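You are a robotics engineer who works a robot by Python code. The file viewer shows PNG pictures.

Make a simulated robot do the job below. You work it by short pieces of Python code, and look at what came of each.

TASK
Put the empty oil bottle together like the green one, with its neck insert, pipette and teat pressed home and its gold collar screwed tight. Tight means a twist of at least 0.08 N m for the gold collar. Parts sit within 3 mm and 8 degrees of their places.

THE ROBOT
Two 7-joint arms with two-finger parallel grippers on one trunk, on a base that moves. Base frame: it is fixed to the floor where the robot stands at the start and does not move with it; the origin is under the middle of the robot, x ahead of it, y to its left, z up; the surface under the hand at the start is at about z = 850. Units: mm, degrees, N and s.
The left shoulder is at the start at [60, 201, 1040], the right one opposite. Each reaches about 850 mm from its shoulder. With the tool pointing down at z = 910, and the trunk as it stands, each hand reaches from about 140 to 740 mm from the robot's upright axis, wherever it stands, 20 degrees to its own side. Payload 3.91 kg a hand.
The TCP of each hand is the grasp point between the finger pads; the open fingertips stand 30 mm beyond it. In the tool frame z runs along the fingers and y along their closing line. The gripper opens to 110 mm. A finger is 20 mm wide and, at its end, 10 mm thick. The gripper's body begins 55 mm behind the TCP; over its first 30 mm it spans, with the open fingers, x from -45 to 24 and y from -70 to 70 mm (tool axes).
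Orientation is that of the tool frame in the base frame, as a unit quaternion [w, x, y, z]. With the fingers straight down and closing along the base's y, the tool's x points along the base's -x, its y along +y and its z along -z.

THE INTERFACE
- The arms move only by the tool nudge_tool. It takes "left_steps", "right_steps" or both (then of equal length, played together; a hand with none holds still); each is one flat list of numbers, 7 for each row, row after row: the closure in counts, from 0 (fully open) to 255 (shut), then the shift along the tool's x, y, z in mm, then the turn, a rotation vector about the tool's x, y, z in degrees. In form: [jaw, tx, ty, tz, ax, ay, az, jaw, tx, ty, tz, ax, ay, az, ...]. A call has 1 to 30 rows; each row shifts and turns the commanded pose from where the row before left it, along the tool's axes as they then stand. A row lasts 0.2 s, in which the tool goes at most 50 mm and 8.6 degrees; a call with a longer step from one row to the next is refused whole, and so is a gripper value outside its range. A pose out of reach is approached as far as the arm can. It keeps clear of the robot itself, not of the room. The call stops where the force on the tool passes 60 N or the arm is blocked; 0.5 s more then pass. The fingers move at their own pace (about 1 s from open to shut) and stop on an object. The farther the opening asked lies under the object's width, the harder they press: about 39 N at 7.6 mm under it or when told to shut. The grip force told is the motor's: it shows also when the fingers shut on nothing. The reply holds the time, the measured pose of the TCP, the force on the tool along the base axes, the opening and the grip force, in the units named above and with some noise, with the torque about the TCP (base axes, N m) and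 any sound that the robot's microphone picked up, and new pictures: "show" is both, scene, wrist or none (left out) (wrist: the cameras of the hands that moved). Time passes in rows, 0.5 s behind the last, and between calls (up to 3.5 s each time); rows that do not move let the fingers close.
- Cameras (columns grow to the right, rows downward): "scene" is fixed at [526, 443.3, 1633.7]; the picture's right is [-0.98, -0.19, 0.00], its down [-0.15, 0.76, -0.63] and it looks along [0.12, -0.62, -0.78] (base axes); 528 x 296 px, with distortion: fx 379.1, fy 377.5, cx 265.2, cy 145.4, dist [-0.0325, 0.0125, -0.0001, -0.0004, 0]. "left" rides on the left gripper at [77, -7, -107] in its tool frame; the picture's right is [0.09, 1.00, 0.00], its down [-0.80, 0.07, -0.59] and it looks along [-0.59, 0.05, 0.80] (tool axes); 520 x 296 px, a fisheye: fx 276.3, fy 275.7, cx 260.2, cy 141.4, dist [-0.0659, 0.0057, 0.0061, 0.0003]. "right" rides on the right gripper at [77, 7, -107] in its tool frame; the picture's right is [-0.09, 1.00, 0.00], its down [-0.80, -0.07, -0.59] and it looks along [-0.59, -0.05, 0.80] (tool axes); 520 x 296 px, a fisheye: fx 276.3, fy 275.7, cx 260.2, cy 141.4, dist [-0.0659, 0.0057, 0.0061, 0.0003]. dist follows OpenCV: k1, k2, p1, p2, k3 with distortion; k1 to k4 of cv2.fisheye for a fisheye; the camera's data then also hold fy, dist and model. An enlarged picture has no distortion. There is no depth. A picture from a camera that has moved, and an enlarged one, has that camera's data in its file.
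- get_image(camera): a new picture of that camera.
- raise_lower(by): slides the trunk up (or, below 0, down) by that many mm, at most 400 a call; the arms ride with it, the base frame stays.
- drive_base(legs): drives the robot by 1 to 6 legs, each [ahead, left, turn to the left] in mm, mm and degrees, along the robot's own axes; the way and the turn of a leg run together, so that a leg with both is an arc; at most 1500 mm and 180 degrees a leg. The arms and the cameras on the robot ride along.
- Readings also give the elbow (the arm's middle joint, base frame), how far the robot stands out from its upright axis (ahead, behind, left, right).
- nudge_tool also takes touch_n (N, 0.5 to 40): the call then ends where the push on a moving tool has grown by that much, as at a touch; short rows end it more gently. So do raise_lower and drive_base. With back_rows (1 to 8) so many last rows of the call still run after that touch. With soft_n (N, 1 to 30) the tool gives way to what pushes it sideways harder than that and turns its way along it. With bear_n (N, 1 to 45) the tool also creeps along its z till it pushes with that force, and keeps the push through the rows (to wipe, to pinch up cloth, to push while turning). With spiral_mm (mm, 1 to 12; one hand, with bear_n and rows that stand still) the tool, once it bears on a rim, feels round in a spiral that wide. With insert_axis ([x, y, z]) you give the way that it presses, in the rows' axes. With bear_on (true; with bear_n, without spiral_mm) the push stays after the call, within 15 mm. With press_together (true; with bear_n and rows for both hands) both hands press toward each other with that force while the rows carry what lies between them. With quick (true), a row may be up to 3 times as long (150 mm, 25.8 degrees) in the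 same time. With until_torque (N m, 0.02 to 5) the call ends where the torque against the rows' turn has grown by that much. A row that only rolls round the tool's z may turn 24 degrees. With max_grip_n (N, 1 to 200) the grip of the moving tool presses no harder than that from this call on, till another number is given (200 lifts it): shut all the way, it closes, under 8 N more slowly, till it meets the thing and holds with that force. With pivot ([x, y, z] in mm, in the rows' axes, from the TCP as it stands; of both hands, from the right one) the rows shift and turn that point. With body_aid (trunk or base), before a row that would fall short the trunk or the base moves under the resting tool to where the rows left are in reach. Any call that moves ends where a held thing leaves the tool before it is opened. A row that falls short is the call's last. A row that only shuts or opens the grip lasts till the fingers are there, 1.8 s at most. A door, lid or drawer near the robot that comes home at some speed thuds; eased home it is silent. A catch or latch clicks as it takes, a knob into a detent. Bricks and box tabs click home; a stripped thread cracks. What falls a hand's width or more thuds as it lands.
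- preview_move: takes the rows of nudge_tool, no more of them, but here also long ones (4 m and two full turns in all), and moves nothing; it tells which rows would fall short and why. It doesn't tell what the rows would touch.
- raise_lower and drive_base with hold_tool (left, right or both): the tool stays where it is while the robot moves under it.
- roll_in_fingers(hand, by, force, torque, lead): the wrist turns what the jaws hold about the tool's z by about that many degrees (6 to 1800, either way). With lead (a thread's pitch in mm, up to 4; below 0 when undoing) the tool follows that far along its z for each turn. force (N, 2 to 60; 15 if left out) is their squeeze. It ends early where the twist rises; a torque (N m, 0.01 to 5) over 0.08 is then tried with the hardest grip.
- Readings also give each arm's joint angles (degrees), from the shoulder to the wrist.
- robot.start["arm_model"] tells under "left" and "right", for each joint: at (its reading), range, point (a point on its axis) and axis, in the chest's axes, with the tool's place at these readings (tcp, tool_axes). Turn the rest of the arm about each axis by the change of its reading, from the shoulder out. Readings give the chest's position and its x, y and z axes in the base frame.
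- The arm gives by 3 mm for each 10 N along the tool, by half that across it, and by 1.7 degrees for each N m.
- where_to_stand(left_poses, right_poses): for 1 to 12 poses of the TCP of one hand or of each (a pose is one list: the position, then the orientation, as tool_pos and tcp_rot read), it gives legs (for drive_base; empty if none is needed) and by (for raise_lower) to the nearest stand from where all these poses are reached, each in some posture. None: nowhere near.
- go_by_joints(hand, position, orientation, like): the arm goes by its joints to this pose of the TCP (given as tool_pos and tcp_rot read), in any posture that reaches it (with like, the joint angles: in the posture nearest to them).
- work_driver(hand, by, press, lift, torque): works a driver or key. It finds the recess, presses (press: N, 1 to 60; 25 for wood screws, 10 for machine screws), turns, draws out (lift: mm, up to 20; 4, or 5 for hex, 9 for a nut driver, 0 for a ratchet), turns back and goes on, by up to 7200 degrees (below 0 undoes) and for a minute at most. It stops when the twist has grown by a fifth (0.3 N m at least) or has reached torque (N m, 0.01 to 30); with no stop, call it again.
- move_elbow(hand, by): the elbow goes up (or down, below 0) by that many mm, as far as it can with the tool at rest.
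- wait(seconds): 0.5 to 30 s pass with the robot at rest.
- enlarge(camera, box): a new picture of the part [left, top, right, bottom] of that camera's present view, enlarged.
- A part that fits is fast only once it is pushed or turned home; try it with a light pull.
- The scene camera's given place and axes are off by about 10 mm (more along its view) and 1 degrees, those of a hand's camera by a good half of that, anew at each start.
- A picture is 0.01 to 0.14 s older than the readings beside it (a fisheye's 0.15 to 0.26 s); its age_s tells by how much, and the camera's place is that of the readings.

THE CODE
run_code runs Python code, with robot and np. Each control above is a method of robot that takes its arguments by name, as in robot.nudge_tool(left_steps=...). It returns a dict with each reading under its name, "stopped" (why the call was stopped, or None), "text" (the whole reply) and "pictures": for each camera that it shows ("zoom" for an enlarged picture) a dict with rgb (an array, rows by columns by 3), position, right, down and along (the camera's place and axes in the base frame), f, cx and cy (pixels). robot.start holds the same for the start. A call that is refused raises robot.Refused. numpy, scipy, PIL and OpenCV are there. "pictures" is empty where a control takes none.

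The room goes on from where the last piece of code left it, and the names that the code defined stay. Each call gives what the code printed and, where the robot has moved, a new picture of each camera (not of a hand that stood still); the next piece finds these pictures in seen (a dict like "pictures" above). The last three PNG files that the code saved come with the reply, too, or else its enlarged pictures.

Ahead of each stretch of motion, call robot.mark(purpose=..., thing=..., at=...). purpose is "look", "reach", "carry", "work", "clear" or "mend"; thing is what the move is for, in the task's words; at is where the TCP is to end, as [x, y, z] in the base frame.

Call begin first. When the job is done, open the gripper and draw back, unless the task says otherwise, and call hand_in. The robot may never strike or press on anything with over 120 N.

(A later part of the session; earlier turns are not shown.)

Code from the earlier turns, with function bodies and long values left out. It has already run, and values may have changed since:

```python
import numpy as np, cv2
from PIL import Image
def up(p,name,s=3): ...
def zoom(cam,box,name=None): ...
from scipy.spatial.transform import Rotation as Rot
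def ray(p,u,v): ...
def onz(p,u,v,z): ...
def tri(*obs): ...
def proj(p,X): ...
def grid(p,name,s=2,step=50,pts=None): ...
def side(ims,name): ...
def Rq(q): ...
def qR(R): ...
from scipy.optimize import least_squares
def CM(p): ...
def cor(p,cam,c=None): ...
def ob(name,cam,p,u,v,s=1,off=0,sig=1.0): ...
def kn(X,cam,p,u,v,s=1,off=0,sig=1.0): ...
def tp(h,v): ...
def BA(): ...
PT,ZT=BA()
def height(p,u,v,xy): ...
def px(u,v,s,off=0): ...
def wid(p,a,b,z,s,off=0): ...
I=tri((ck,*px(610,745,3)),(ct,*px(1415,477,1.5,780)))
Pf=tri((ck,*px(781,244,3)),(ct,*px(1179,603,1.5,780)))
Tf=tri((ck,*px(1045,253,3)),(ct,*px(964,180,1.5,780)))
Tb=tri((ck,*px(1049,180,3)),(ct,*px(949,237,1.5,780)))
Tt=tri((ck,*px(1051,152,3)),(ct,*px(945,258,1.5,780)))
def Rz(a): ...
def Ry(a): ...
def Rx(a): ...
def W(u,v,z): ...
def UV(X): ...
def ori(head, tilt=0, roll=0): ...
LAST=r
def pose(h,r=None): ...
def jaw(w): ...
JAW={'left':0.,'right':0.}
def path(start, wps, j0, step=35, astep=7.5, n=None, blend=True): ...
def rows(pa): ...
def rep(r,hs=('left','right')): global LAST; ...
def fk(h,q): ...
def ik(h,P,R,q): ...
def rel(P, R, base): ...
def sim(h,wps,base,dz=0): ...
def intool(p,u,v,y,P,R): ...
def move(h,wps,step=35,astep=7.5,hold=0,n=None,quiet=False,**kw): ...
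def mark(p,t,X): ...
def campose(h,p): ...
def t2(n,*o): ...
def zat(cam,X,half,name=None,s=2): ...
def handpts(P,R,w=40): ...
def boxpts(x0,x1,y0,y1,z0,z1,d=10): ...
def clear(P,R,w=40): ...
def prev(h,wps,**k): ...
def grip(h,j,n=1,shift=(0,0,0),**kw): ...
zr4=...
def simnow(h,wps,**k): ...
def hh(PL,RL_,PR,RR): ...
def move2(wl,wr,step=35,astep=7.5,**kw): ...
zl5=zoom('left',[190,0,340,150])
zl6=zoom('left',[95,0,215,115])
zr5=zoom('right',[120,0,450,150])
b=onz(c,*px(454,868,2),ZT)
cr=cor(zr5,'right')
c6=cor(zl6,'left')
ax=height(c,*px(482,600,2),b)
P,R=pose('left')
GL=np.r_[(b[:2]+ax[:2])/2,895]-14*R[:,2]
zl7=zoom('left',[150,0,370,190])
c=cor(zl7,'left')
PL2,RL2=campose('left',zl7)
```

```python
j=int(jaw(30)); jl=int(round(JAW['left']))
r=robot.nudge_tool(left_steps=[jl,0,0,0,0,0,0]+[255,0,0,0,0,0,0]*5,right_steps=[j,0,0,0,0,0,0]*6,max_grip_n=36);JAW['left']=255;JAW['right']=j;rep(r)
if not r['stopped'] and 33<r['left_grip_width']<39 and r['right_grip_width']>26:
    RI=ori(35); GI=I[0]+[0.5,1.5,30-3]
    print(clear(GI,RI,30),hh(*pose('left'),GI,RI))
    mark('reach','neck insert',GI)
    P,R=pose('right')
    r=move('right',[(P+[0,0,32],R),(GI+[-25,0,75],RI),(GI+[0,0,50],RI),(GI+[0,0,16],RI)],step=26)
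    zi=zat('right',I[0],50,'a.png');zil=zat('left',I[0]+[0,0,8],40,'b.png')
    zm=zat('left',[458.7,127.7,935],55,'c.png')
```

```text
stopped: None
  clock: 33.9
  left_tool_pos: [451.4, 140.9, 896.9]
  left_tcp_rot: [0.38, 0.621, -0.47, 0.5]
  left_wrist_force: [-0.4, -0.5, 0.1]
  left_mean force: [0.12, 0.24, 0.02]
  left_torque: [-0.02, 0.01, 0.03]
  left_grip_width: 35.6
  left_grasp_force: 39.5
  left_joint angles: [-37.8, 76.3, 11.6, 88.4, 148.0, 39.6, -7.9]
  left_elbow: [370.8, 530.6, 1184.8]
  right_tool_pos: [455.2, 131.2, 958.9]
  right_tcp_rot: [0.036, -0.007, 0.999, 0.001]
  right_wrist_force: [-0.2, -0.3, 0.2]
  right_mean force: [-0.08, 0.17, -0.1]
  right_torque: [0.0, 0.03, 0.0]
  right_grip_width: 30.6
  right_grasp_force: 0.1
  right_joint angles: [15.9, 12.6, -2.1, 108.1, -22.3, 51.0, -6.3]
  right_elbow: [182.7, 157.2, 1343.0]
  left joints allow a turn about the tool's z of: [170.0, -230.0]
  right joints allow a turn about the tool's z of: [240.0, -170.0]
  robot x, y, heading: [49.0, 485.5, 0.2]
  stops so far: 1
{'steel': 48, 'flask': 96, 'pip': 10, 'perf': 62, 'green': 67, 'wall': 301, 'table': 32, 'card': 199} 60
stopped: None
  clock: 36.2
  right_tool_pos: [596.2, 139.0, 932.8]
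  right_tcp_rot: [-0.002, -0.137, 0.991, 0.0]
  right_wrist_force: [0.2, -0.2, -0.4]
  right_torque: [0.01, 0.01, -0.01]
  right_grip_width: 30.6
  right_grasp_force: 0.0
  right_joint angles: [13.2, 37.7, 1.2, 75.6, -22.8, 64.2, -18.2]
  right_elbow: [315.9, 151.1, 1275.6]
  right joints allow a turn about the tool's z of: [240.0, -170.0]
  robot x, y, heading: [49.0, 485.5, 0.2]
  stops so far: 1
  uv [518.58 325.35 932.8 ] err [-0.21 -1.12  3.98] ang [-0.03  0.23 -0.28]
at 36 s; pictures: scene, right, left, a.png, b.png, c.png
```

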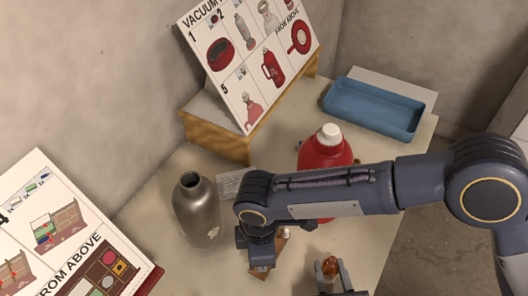

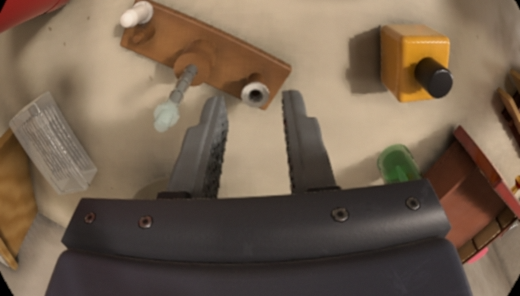

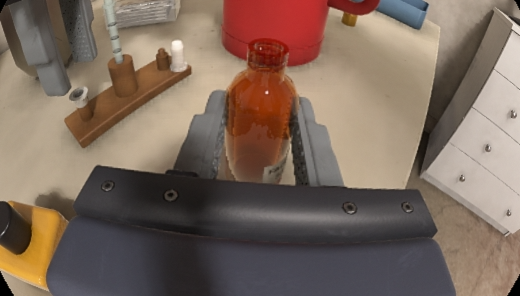

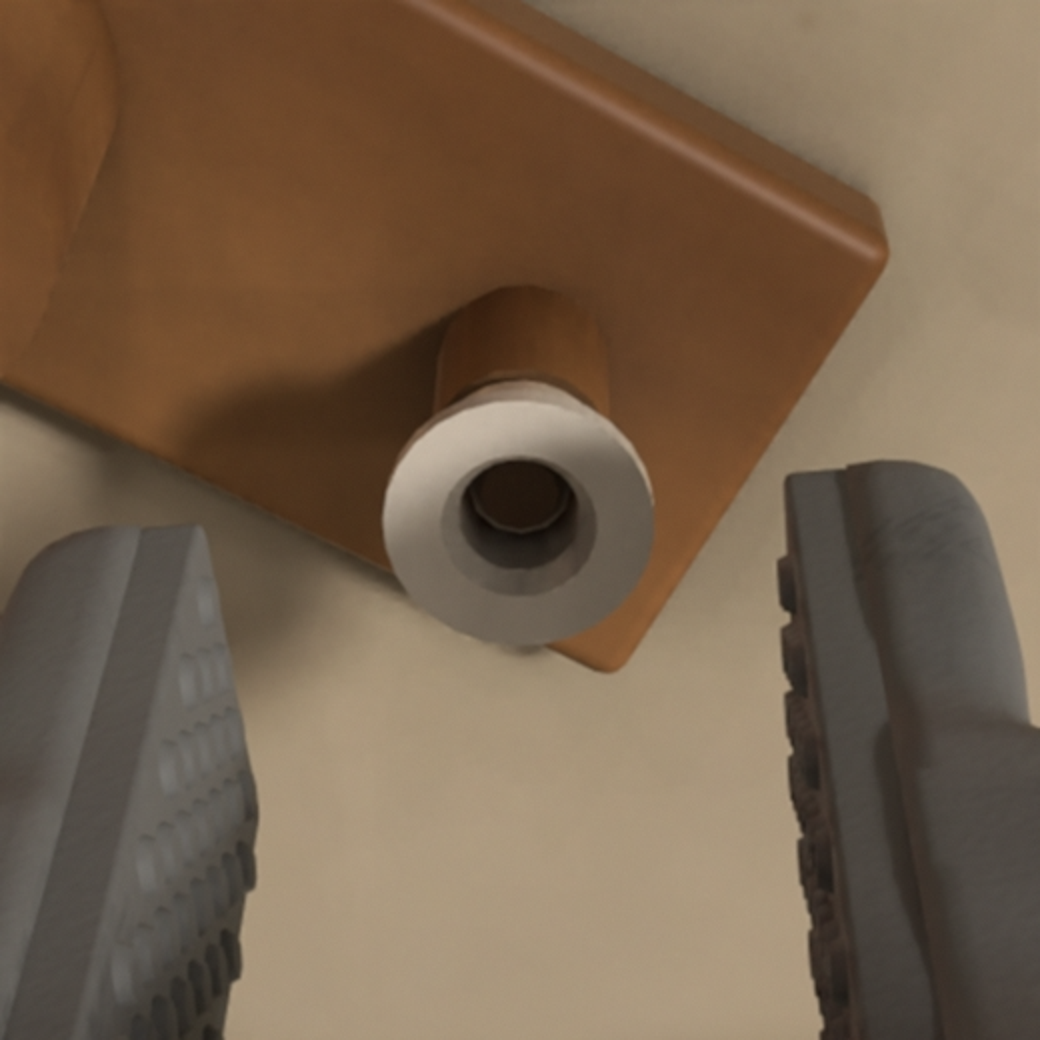

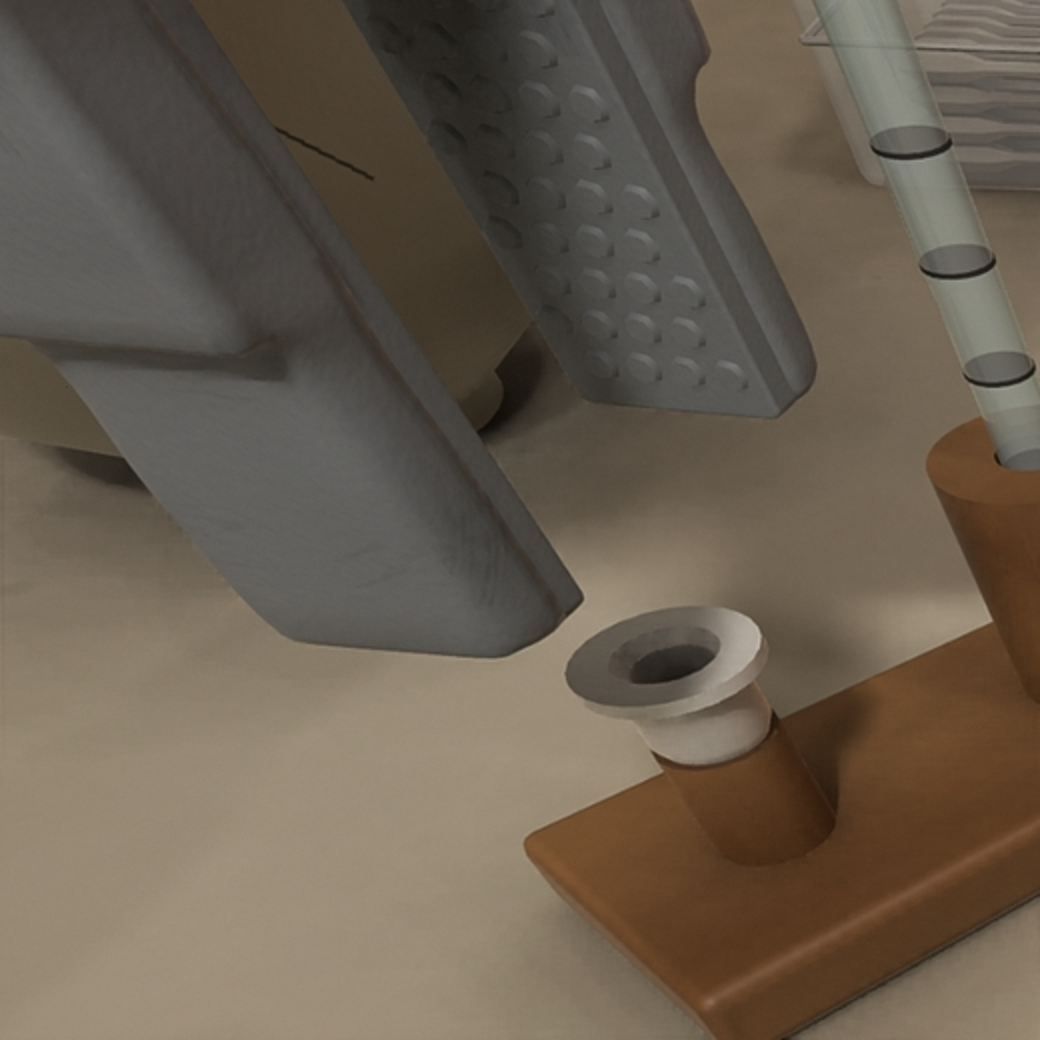

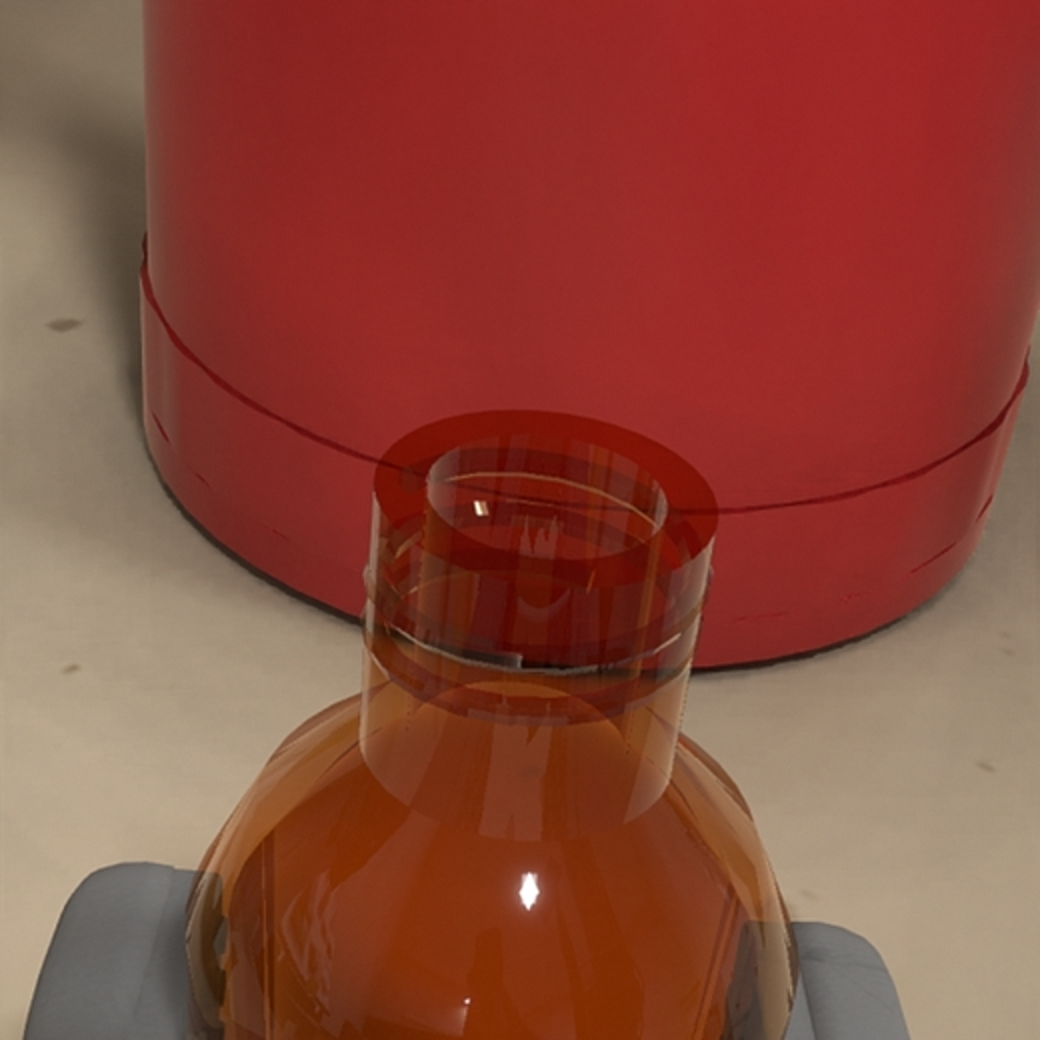

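```python
def relmeas(pl,tips,tl,pr,tr,s=2):
    # tips: [(tool point,u,v)] in left picture; tl,tr: target pixels. Returns target in right tool frame
    cl=cor(pl,'left');cr=cor(pr,'right');P2,R2=campose('right',pr)
    def res(x):
        d=x[:3];X=P2+R2@x[3:];r=list(d/2.5)
        for t,u,v in tips: r+=list((proj(cl,P2+R2@np.array(t)+d)-px(u,v,s))/1.5)
        r+=list(proj(cl,X+d)-px(*tl,s))+list(proj(cr,X)-px(*tr,s));return r
    X0=tri((cl,*px(*tl,s)),(cr,*px(*tr,s)))[0]
    o=least_squares(res,np.r_[0,0,0,R2.T@(X0-P2)]);print('d',o.x[:3],'target in tool',o.x[3:],'left-frame',P2+R2@o.x[3:]+o.x[:3],'res',o.fun[3:],'cam-read',P2-pose('right')[0])
    return o.x[3:],R2
w=15.3
t,R2=relmeas(zil,[([10,-w,30],779,418),([-10,-w,30],584,401),([10,w,30],586,601)],(666,656),zi,(519,520))
c=cor(zi,'right');P2,R2=campose('right',zi);zz=(P2+R2@t)[2];print(zz,wid(c,(383,520),(655,520),zz,2),[(proj(c,P2+R2@np.array(v))+.5)*2 for v in([10,-w,30],[10,w,30],[-10,-w,30])])
cm=cor(zm,'left');ML=height(cm,*px(546,497,2),[458.9,127.8]);print('mouth',ML,wid(cm,(374,482),(718,514),ML[2],2),wid(cm,(427,486),(667,510),ML[2],2),height(cm,*px(516,752,2),ML))
cl=cor(zil,'left');It=onz(cl,*px(666,656,2),885.8);print(It,'flange low',height(cl,*px(672,720,2),It[:2]-8.7*(It-cl['position'])[:2]/np.linalg.norm((It-cl['position'])[:2])),'bottom',height(cl,*px(722,764,2),It[:2]-5.7*(It-cl['position'])[:2]/np.linalg.norm((It-cl['position'])[:2])))
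```

```text
d [0.51 0.86 3.81] target in tool [-1.59  0.08 48.75] left-frame [596.84 139.25 885.27] res [-0.5   1.21 -3.79  0.45  2.33 -1.29  1.13 -0.06  0.48  0.72] cam-read [-1.32 -1.15 -2.59]
881.457609210686 16.910028265932663 [array([212.54, 513.22]), array([775.34, 465.87]), array([270.37, 819.66])]
mouth [457.63 127.51 939.89] 18.052693033500717 12.597370061539719 [457.6  127.5  924.06]
[596.24 139.79 885.8 ] flange low [589.9  146.32 884.38] bottom [591.77 143.47 875.85]
at 36 s; pictures: none, as the robot has not moved
```

```python
def tmove(h,d,j=None,n=None,step=10,rot=(0,0,0),**kw):
    d=np.array(d,float);n=n or max(1,int(np.ceil(np.linalg.norm(d)/step)));j=JAW[h] if j is None else j
    r=robot.nudge_tool(**{h+'_steps':[int(round(j)),*[float(x) for x in d/n],*[float(x)/n for x in rot]]*n},**kw);JAW[h]=j;rep(r,(h,));return r
r=tmove('right',[-1.6,0.1,22.3],j=jaw(25),step=8)
zi=zat('right',I[0],50,'a.png');zil=zat('left',I[0]+[0,0,3],32,'b.png')
```

```text
stopped: None
  clock: 37.1
  right_tool_pos: [596.0, 139.4, 907.3]
  right_tcp_rot: [-0.003, -0.137, 0.991, 0.001]
  right_wrist_force: [0.5, -0.2, -0.3]
  right_torque: [0.02, 0.04, -0.01]
  right_grip_width: 24.7
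  right_grasp_force: 0.1
  right_joint angles: [13.7, 39.7, 0.8, 76.7, -23.1, 61.1, -17.8]
  right_elbow: [319.3, 153.4, 1266.2]
  right joints allow a turn about the tool's z of: [240.0, -170.0]
  robot x, y, heading: [49.0, 485.5, 0.2]
  stops so far: 1
at 37 s; pictures: scene, right, a.png, b.png
```

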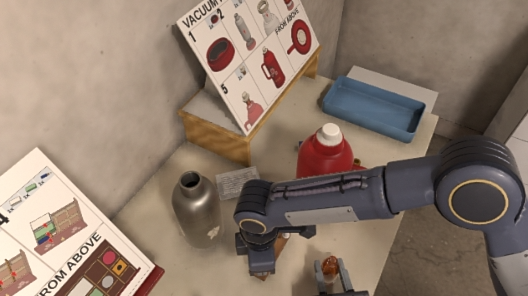

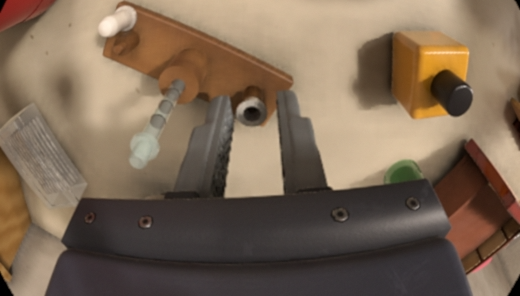

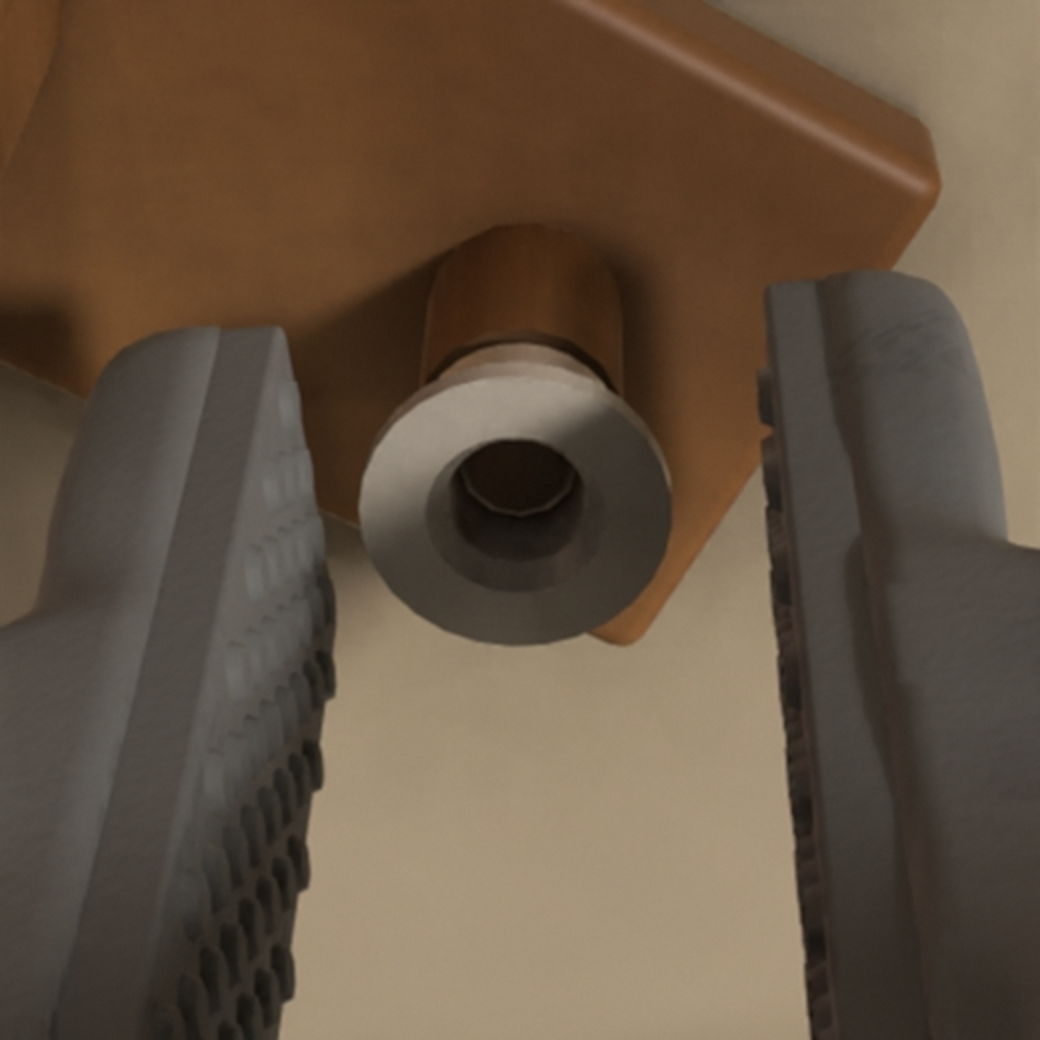

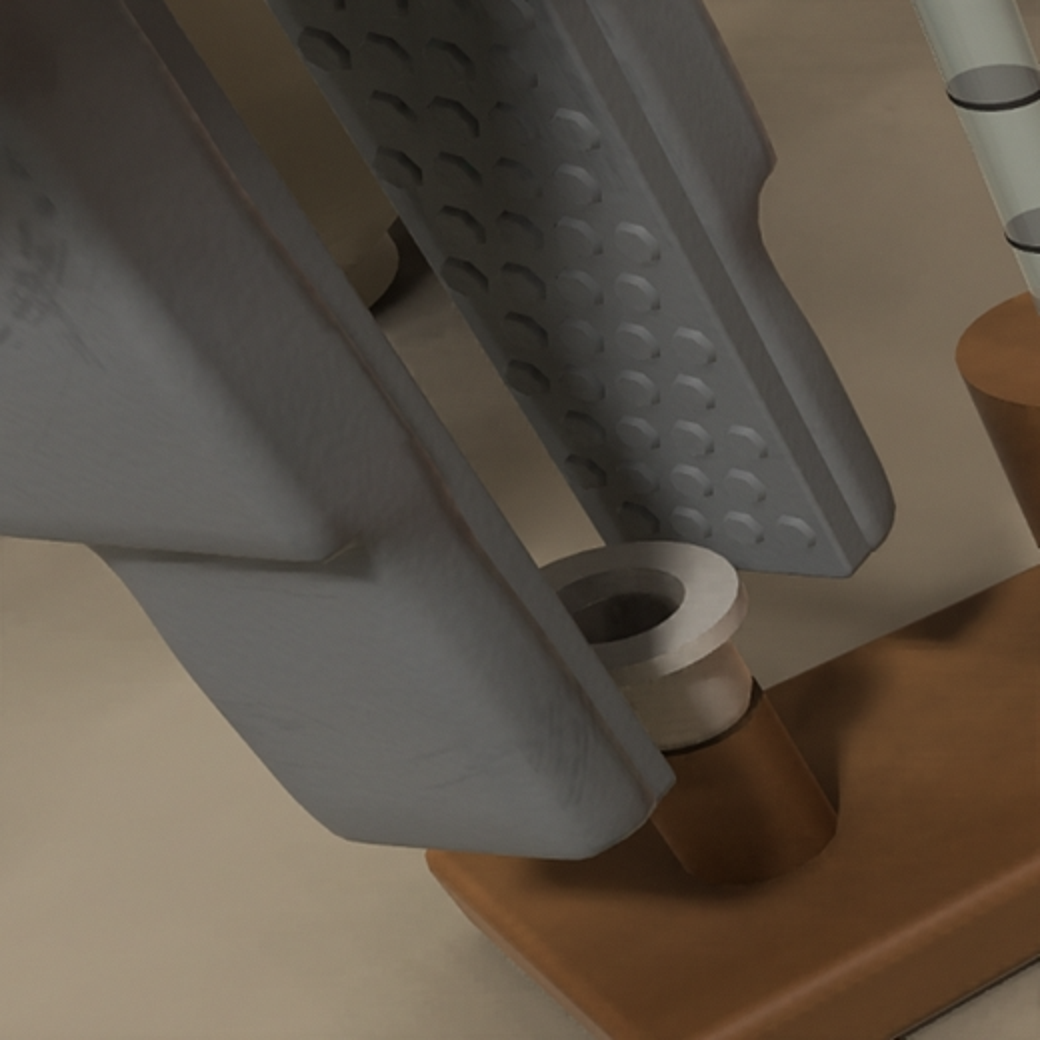

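```python
w=24.7/2+.4
uvI=(proj(cor(zil,'left'),It)+.5)*2;print(uvI)
t,R2=relmeas(zil,[([9.6,-w,30],851,578),([9.6,w,30],678,780)],(624,606),zi,(515,510))
c=cor(zi,'right');P2,R2=campose('right',zi);zz=(P2+R2@t)[2];print(zz,wid(c,(359,510),(671,510),zz,2),P2)
```

```text
[615.66 609.12]
d [1.22 0.23 3.09] target in tool [-0.39 -1.48 25.51] left-frame [598.11 138.12 884.35] res [-0.16  0.74  1.07 -0.54 -0.61 -0.03 -0.27 -0.47] cam-read [ 0.2  -0.29 -0.53]
881.2559868543345 16.865432433465656 [596.2  139.11 906.77]
at 37 s; pictures: none, as the robot has not moved
```

```python
r=robot.nudge_tool(right_steps=[int(round(JAW['right'])),0,-1.1,-0.6,0,0,0, 255,0,0,0,0,0,0],max_grip_n=16);JAW['right']=255;rep(r,('right',))
assert not r['stopped'] and 14<r['right_grip_width']<18.5
P,R=pose('right');PI_=P.copy()
tgt=P+(ML-It)+[0,0,10+9]
mark('carry','neck insert',P+(ML-It)+[0,0,3])
r=move('right',[(P+[0,0,16],R)],step=6)
if not r['stopped'] and r['right_grip_width']>14:
    r=move('right',[(P+[-4,0,72],R),(tgt+[35,0,14],RI),(tgt,RI)],step=26)
    zi=zat('right',ML+[0,0,8],50,'a.png');zil=zoom('left',[215,0,325,85]);up(zil,'b.png',2)
```

```text
stopped: None
  clock: 38.2
  right_tool_pos: [595.7, 138.7, 908.1]
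  right_tcp_rot: [-0.001, -0.137, 0.991, -0.002]
  right_wrist_force: [-0.2, -0.2, -0.3]
  right_torque: [-0.02, 0.04, 0.01]
  right_grip_width: 15.7
  right_grasp_force: 13.7
  right_joint angles: [13.6, 39.5, 0.7, 76.8, -23.3, 60.9, -17.7]
  right_elbow: [321.6, 147.9, 1266.9]
  right joints allow a turn about the tool's z of: [240.0, -170.0]
  robot x, y, heading: [49.0, 485.5, 0.2]
  stops so far: 1
stopped: None
  clock: 39.3
  right_tool_pos: [598.4, 139.3, 924.1]
  right_tcp_rot: [-0.001, -0.137, 0.991, -0.002]
  right_wrist_force: [-0.3, 0.5, -0.7]
  right_torque: [0.01, 0.01, 0.05]
  right_grip_width: 15.7
  right_grasp_force: 13.2
  right_joint angles: [13.0, 38.4, 0.9, 75.9, -23.0, 63.0, -17.8]
  right_elbow: [316.3, 157.2, 1274.8]
  right joints allow a turn about the tool's z of: [240.0, -170.0]
  robot x, y, heading: [49.0, 485.5, 0.2]
  stops so far: 1
  uv [520.56 326.35 924.1 ] err [2.7 0.6 0. ] ang [0. 0. 0.]
stopped: None
  clock: 41.3
  right_tool_pos: [458.7, 130.7, 981.1]
  right_tcp_rot: [0.001, -0.142, 0.99, 0.002]
  right_wrist_force: [0.3, 0.3, -1.5]
  right_torque: [0.01, -0.02, 0.0]
  right_grip_width: 15.7
  right_grasp_force: 13.1
  right_joint angles: [15.5, 13.3, -0.2, 102.8, -22.1, 60.1, -21.3]
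  right_elbow: [188.5, 157.0, 1339.8]
  right joints allow a turn about the tool's z of: [200.0, -160.0]
  robot x, y, heading: [49.0, 485.5, 0.2]
  stops so far: 1
  uv [391.25 272.78 981.1 ] err [ 1.61  4.28 -0.09] ang [ 0.24 -0.08  0.31]
at 41 s; pictures: scene, right, a.png, b.png
```

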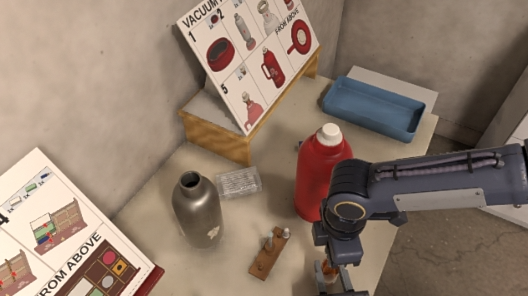

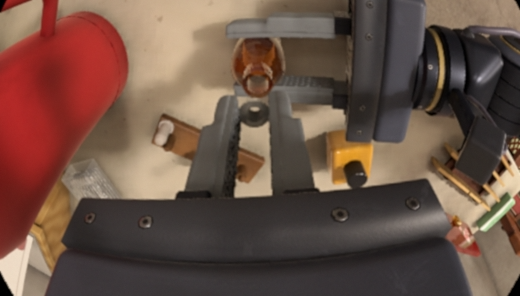

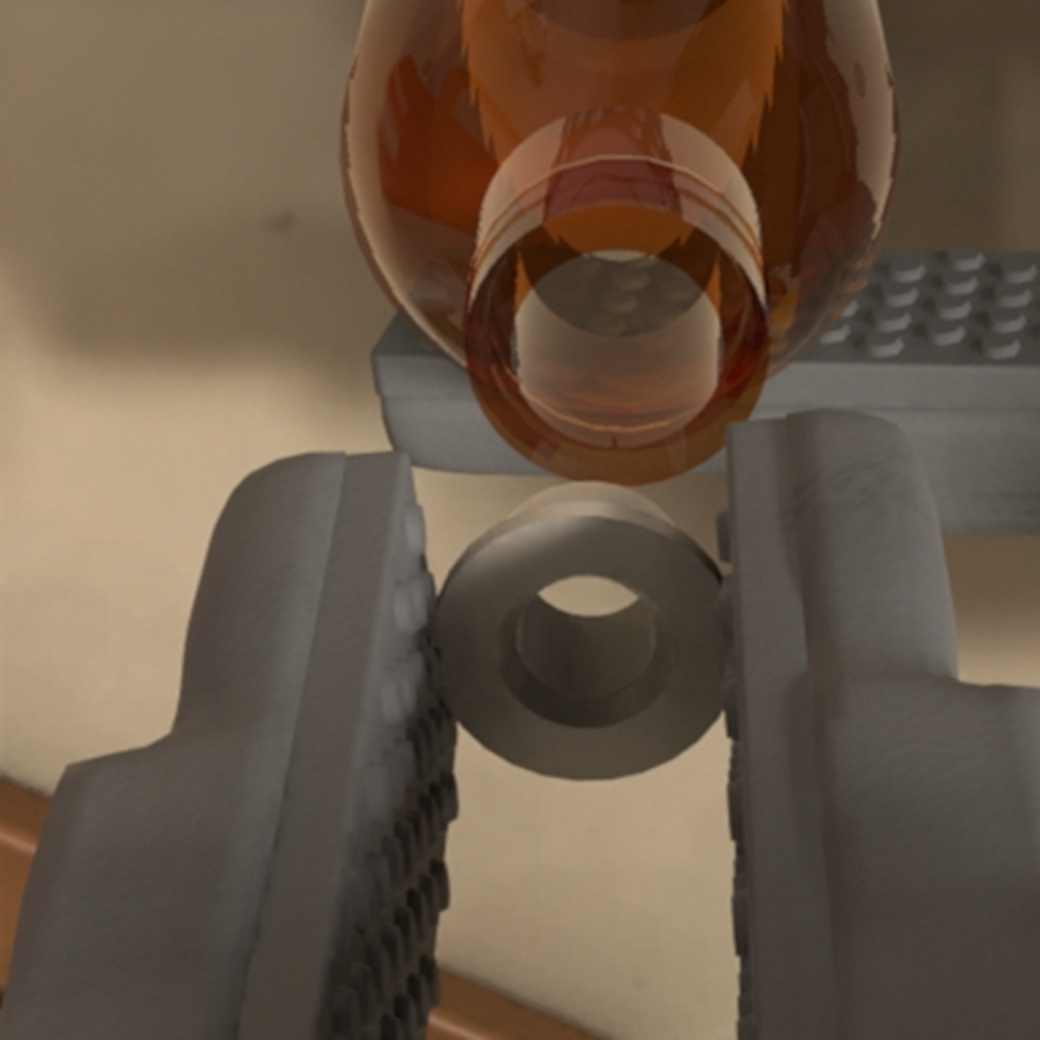

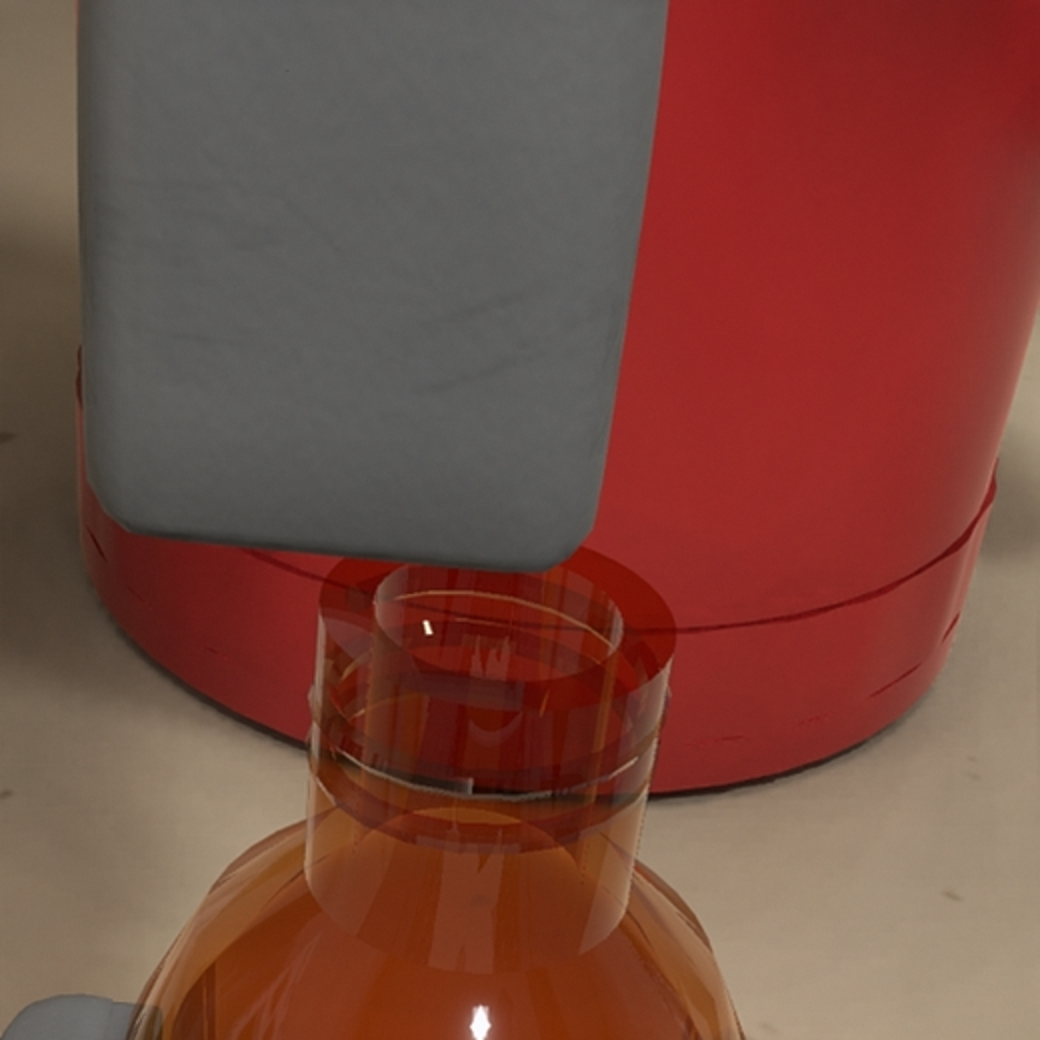

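```python
t,R2=relmeas(zil,[([-9.6,13.5,27],88,470),([9.6,13.5,27],598,510),([0,13,30],345,553)],(497,612),zi,(617,345))
c=cor(zi,'right');P2,R2=campose('right',zi)
def ontz(p,u,v,z,s=2):
    P2,R2=campose('right',p);o,d=ray(cor(p,'right'),*px(u,v,s));o=R2.T@(o-P2);d=R2.T@d;return o+d*(z-o[2])/d[2]
def circ(pts):
    pts=np.array(pts)[:,:2];A=np.c_[2*pts,np.ones(len(pts))];s=np.linalg.lstsq(A,(pts**2).sum(1),rcond=None)[0];rr=np.sqrt(s[2]+s[0]**2+s[1]**2);return s[:2],2*rr,np.linalg.norm(pts-s[:2],axis=1)-rr
print('flange',circ([ontz(zi,u,v,26) for u,v in[(585,516),(585,780),(437,640),(466,725),(705,727),(470,563),(700,565)]]))
print('body bottom edge',ontz(zi,595,481,36))
print('mouth',circ([ontz(zi,u,v,t[2]) for u,v in[(466,340),(769,345),(625,485),(620,205),(510,442),(730,438)]]))
def draw(p,cam,circles,name,s=2):
    im=grid(p,None,s);c=cor(p,cam)
    for C,Rm,d in circles:
        q=np.array([(proj(c,C+Rm@np.array([d/2*np.cos(a),d/2*np.sin(a),0]))+.5)*s for a in np.linspace(0,6.283,40)])
        cv2.polylines(im,[np.round(q).astype(np.int32)],True,(0,255,255),1)
    Image.fromarray(im).save(name)
cI=circ([ontz(zi,u,v,26) for u,v in[(585,516),(585,780),(437,640),(466,725),(705,727),(470,563),(700,565)]])[0]
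draw(zi,'right',[(P2+R2@np.r_[cI,26],R2,17),(P2+R2@np.r_[cI,36],R2,7.3),(P2+R2@np.r_[cI,36],R2,11.2),(P2+R2@t,R2,17.6)],'a.png')
```

```text
d [6.28 1.59 0.05] target in tool [ 8.96  2.26 38.59] left-frame [455.55 132.03 942.22] res [  3.54  -4.04 -10.62  -1.74  -5.06  -2.59   9.46   6.53  -2.83  13.12] cam-read [-0.3  -0.1  -0.32]
flange (array([-1.75, -0.09]), np.float64(16.686082212881303), array([ 0.11,  0.15, -0.11, -0.03, -0.09,  0.01, -0.05]))
body bottom edge [ 3.51  0.8  36.  ]
mouth (array([10.26,  2.73]), np.float64(16.99377890421904), array([ 0.03,  0.03,  0.02, -0.02, -0.03, -0.03]))
at 41 s; pictures: a.png
```

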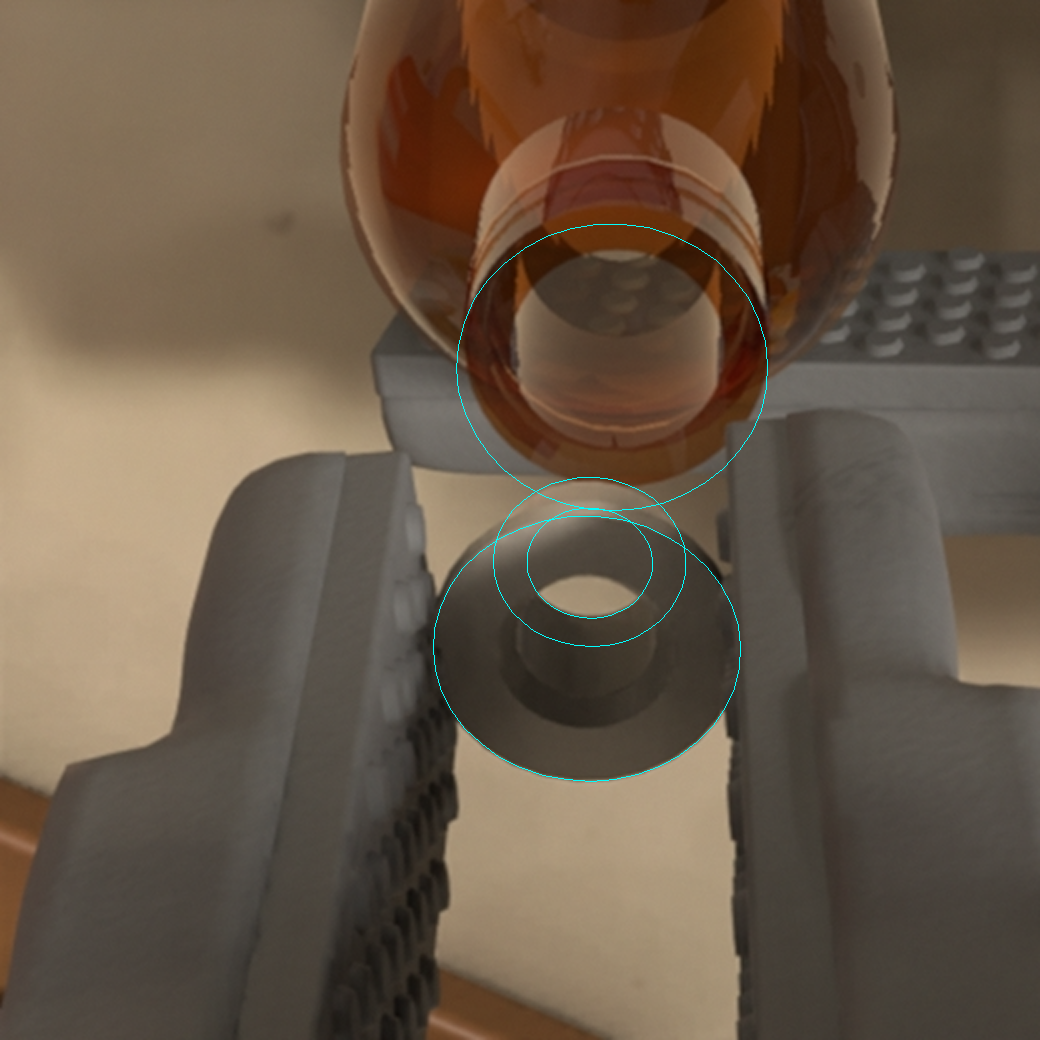

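```python
zr6=zoom('right',[90,0,300,200]);zl8=zoom('left',[150,0,400,200])
ks=['T2','T3','T5','T6','T8','T9','T4','T7']
grid(cor(zr6,'right'),'a.png',2,pts=[PT[k] for k in ks]+[Tf[0],Tt[0]]);grid(cor(zl8,'left'),'b.png',2,pts=[PT[k] for k in ks]+[Tf[0],Tt[0]])
print(zm['position'],zil['position'],zl7['position'],LAST['left_tool_pos'],LAST['chest position'],LAST['chest axes'])
zs2=zoom('scene',[295,235,365,296]);up(zs2,'c.png',3)
```

```text
[436.6 228.8 995.5] [436.5 228.8 995.5] [436.8 228.9 995.4] [451.3, 140.9, 896.9] [53.9, 486.6, 1039.6] [[1.0, 0.0033, -0.0016], [-0.0033, 1.0, 0.0014], [0.0016, -0.0014, 1.0]]
at 41 s; pictures: a.png, b.png, c.png
```

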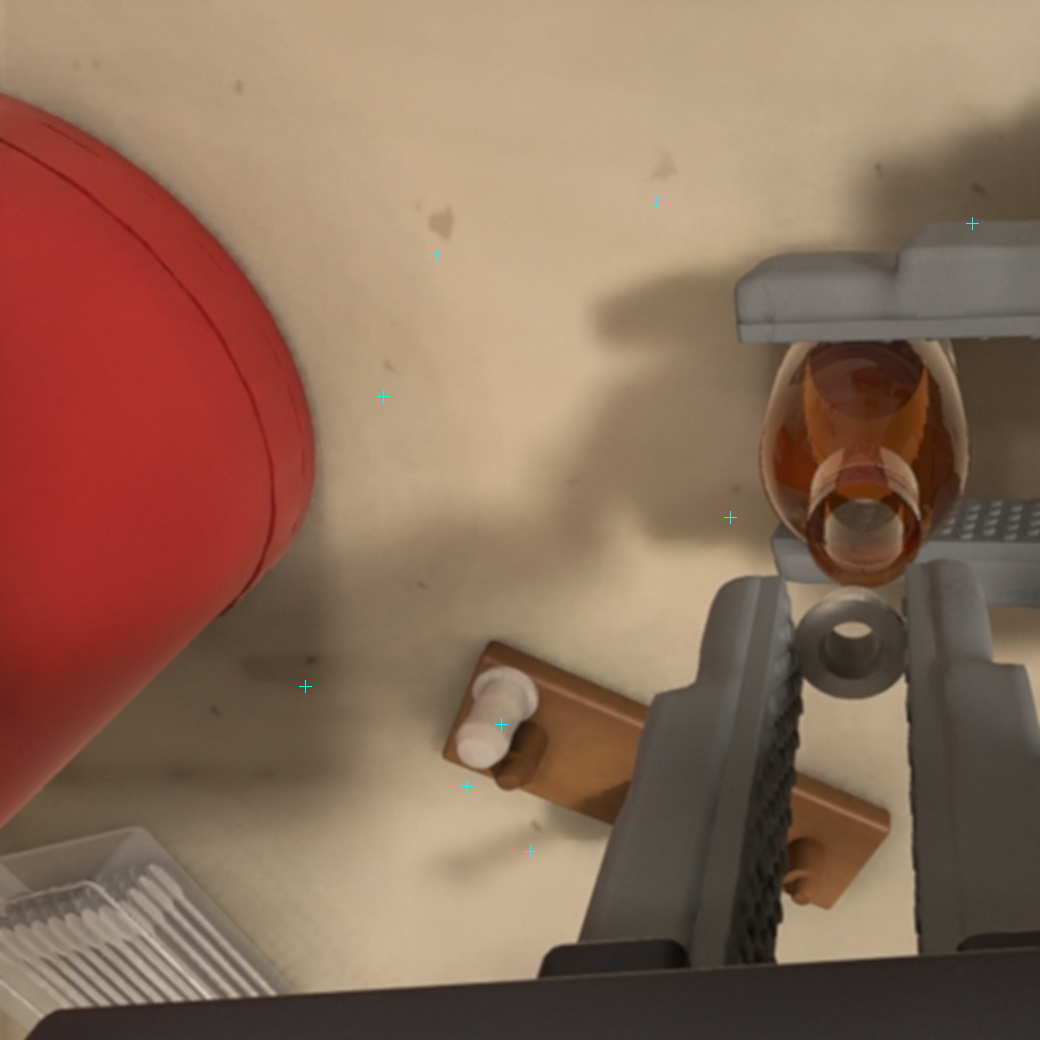

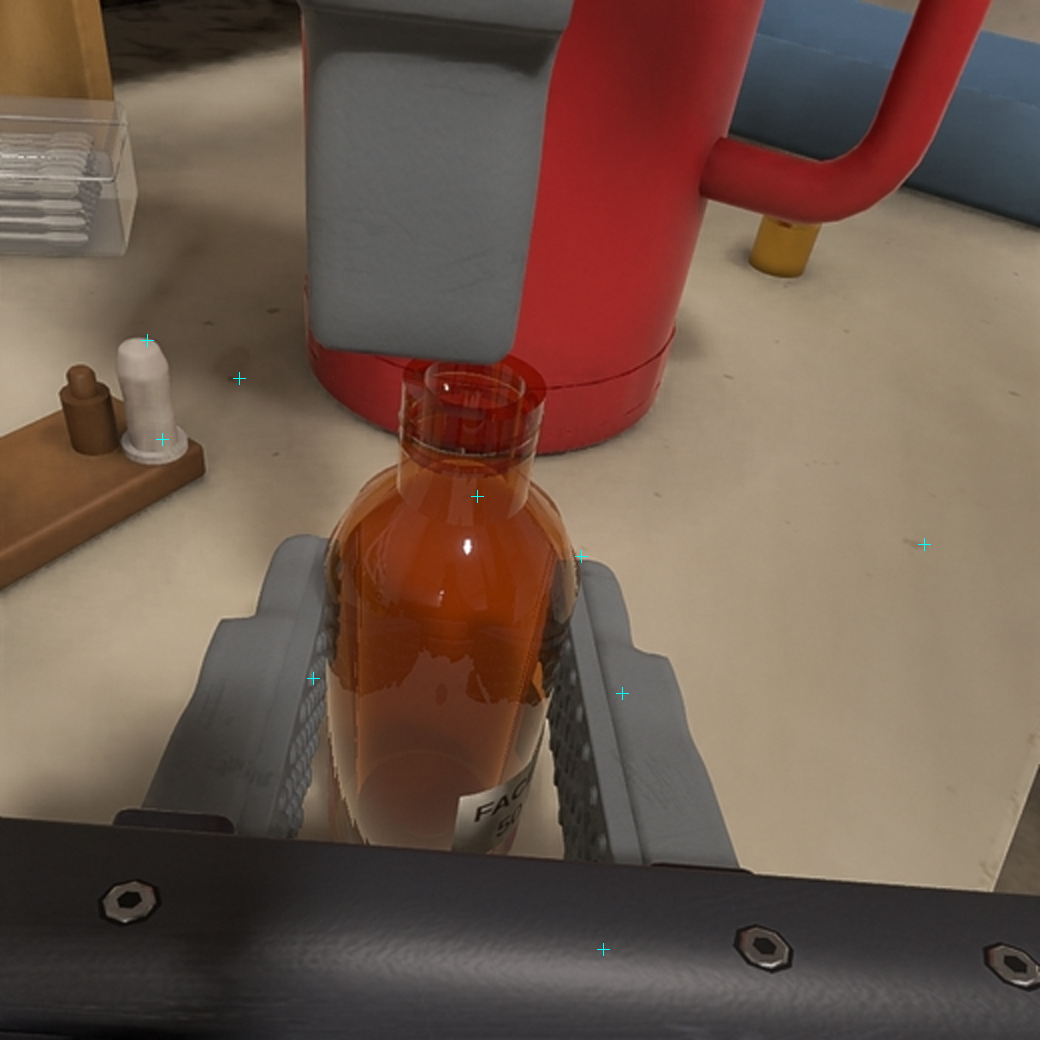

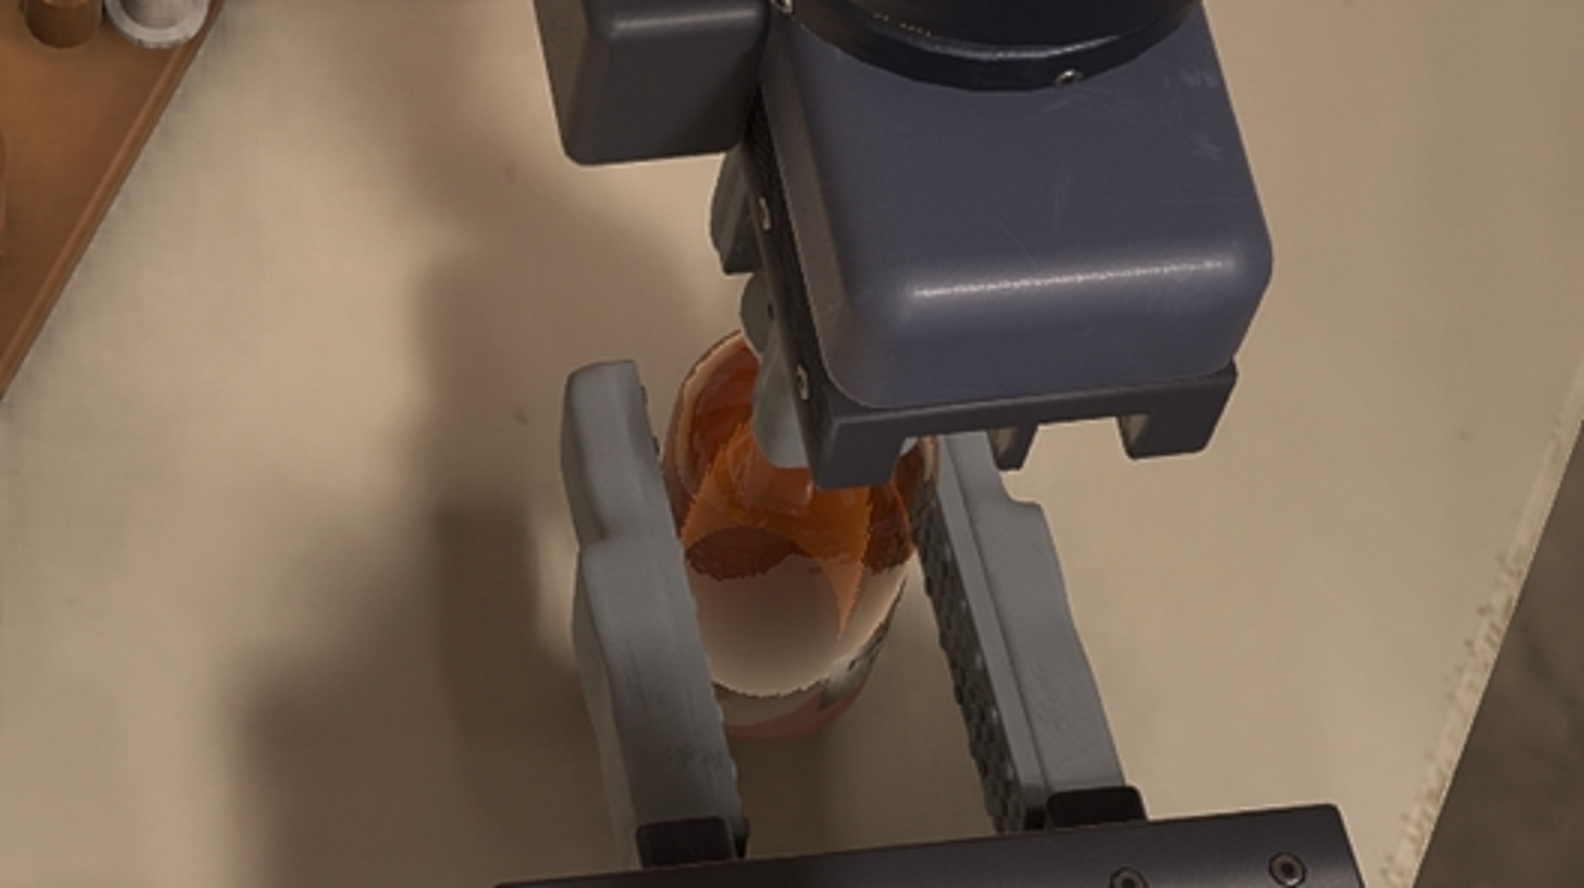

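```python
def pnp(p,cam,obs,s=2,pr=True):
    c=cor(p,cam);P2,R2=campose(cam,p)
    def mk(x):
        Q=Rot.from_rotvec(np.radians(x[3:])).as_matrix();q=dict(c);q['position']=P2+x[:3]+Q@(c['position']-P2)
        for k in('right','down','along'):q[k]=Q@c[k]
        return q,Q
    def res(x):
        q,Q=mk(x);return np.r_[x[:3]/8,x[3:]/1.5,np.ravel([(proj(q,PT[X] if isinstance(X,str) else X)-px(u,v,s))/.8 for X,u,v in obs])]
    o=least_squares(res,np.zeros(6));q,Q=mk(o.x)
    if pr:print(cam,'true-cam',o.x,'sd',np.sqrt(np.diag(np.linalg.inv(o.jac.T@o.jac))),'rms',np.sqrt(np.mean(o.fun[6:]**2)),'TCP',P2+o.x[:3],'zaxis',(Q@R2)[:,2]*57.3)
    return q,P2+o.x[:3],Q@R2
q,Pt,Rt=pnp(zr6,'right',[('T2',443,223),('T3',664,166),('T5',979,189),('T9',389,367),('T8',737,488),('T6',311,660),('T7',536,827),('rk1',889,827),('rk2',442,755),(Tt[0],479,751)])
pnp(zr5,'right',[('T2',182,790),('T3',357,683),('T5',660,612),('T9',180,921)],3)
pnp(zr4,'right',[('T1',488,62),('T2',104,121),('T6',80,565),('T8',408,294),('T9',90,265),('T3',274,13),(Tb[0],243,588)])
ql,PtL,RtL=pnp(zl8,'left',[('T6',232,380),('T4',910,541),(Tf[0],154,442),(Tt[0],139,344),(PT['collar']*[1,1,0]+[0,0,ZT],778,264)])
cm2=dict(cor(zil,'left'));
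for k in('position','right','down','along'):cm2[k]=ql[k]
cr2=dict(cor(zi,'right'))
for k in('position','right','down','along'):cr2[k]=q[k]
Mt,e=tri((cm2,*px(497,612,2)),(cr2,*px(617,345,2)));print(Mt,e,'in tool',Rt.T@(Mt-Pt))
print('finger edges pred',[(proj(cm2,Pt+Rt@np.array(v))+.5)*2 for v in([-9.6,13.5,27],[9.6,13.5,27],[0,13,30])])
```

```text
right true-cam [ 4.95 -1.52  5.62  0.47 -0.19  0.01] sd [0.62 0.72 0.7  0.29 0.28 0.09] rms 1.0470647612954407 TCP [463.35 129.08 986.4 ] zaxis [  0.35   0.72 -57.29]
right true-cam [-2.01 -0.48  2.51 -0.22 -0.34 -0.11] sd [2.28 2.01 2.23 1.09 1.19 0.31] rms 0.24473196613717887 TCP [452.47 130.84 960.56] zaxis [  4.69  -0.05 -57.11]
right true-cam [-6.18 -0.31  4.97  0.17 -0.64 -0.13] sd [2.43 2.48 1.58 0.56 0.56 0.15] rms 0.42420550682877517 TCP [ 452.47  132.77 1108.12] zaxis [  4.3    0.11 -57.14]
left true-cam [-4.24  1.11  2.58  0.32 -0.43  0.3 ] sd [1.03 0.57 0.66 0.19 0.24 0.24] rms 0.35464878716902754 TCP [449.23 142.99 900.18] zaxis [ 15.51 -53.77 -12.32]
[453.61 129.6  943.72] [0.88, 0.88] in tool [ 9.61  2.77 42.63]
finger edges pred [array([ 55.56, 330.52]), array([520.19, 377.88]), array([286.67, 421.22])]
at 41 s; pictures: none, as the robot has not moved
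```

```python
r=robot.wait(seconds=0.5);rep(r,('right',))
zi=zat('right',ML+[0,0,8],50,'a.png');zil=zoom('left',[215,0,325,85]);up(zil,'b.png',2)
zr6=zoom('right',[90,0,300,200]);grid(cor(zr6,'right'),'c.png',2,pts=[PT[k] for k in ks]+[Tf[0],Tt[0]])
print(campose('right',zi)[0])
```

```text
stopped: None
  clock: 41.8
  right_tool_pos: [458.8, 130.4, 981.0]
  right_tcp_rot: [0.0, -0.142, 0.99, 0.003]
  right_wrist_force: [0.0, -0.1, -0.4]
  right_mean force: [0.1, 0.1, -0.07]
  right_torque: [0.01, 0.01, -0.04]
  right_grip_width: 15.7
  right_grasp_force: 13.0
  right_joint angles: [15.6, 13.3, -0.2, 102.7, -22.1, 60.2, -21.4]
  right_elbow: [188.5, 157.0, 1339.8]
  robot x, y, heading: [49.0, 485.5, 0.2]
  stops so far: 1
[458.46 130.31 980.68]
at 42 s; pictures: scene, a.png, b.png, c.png
```

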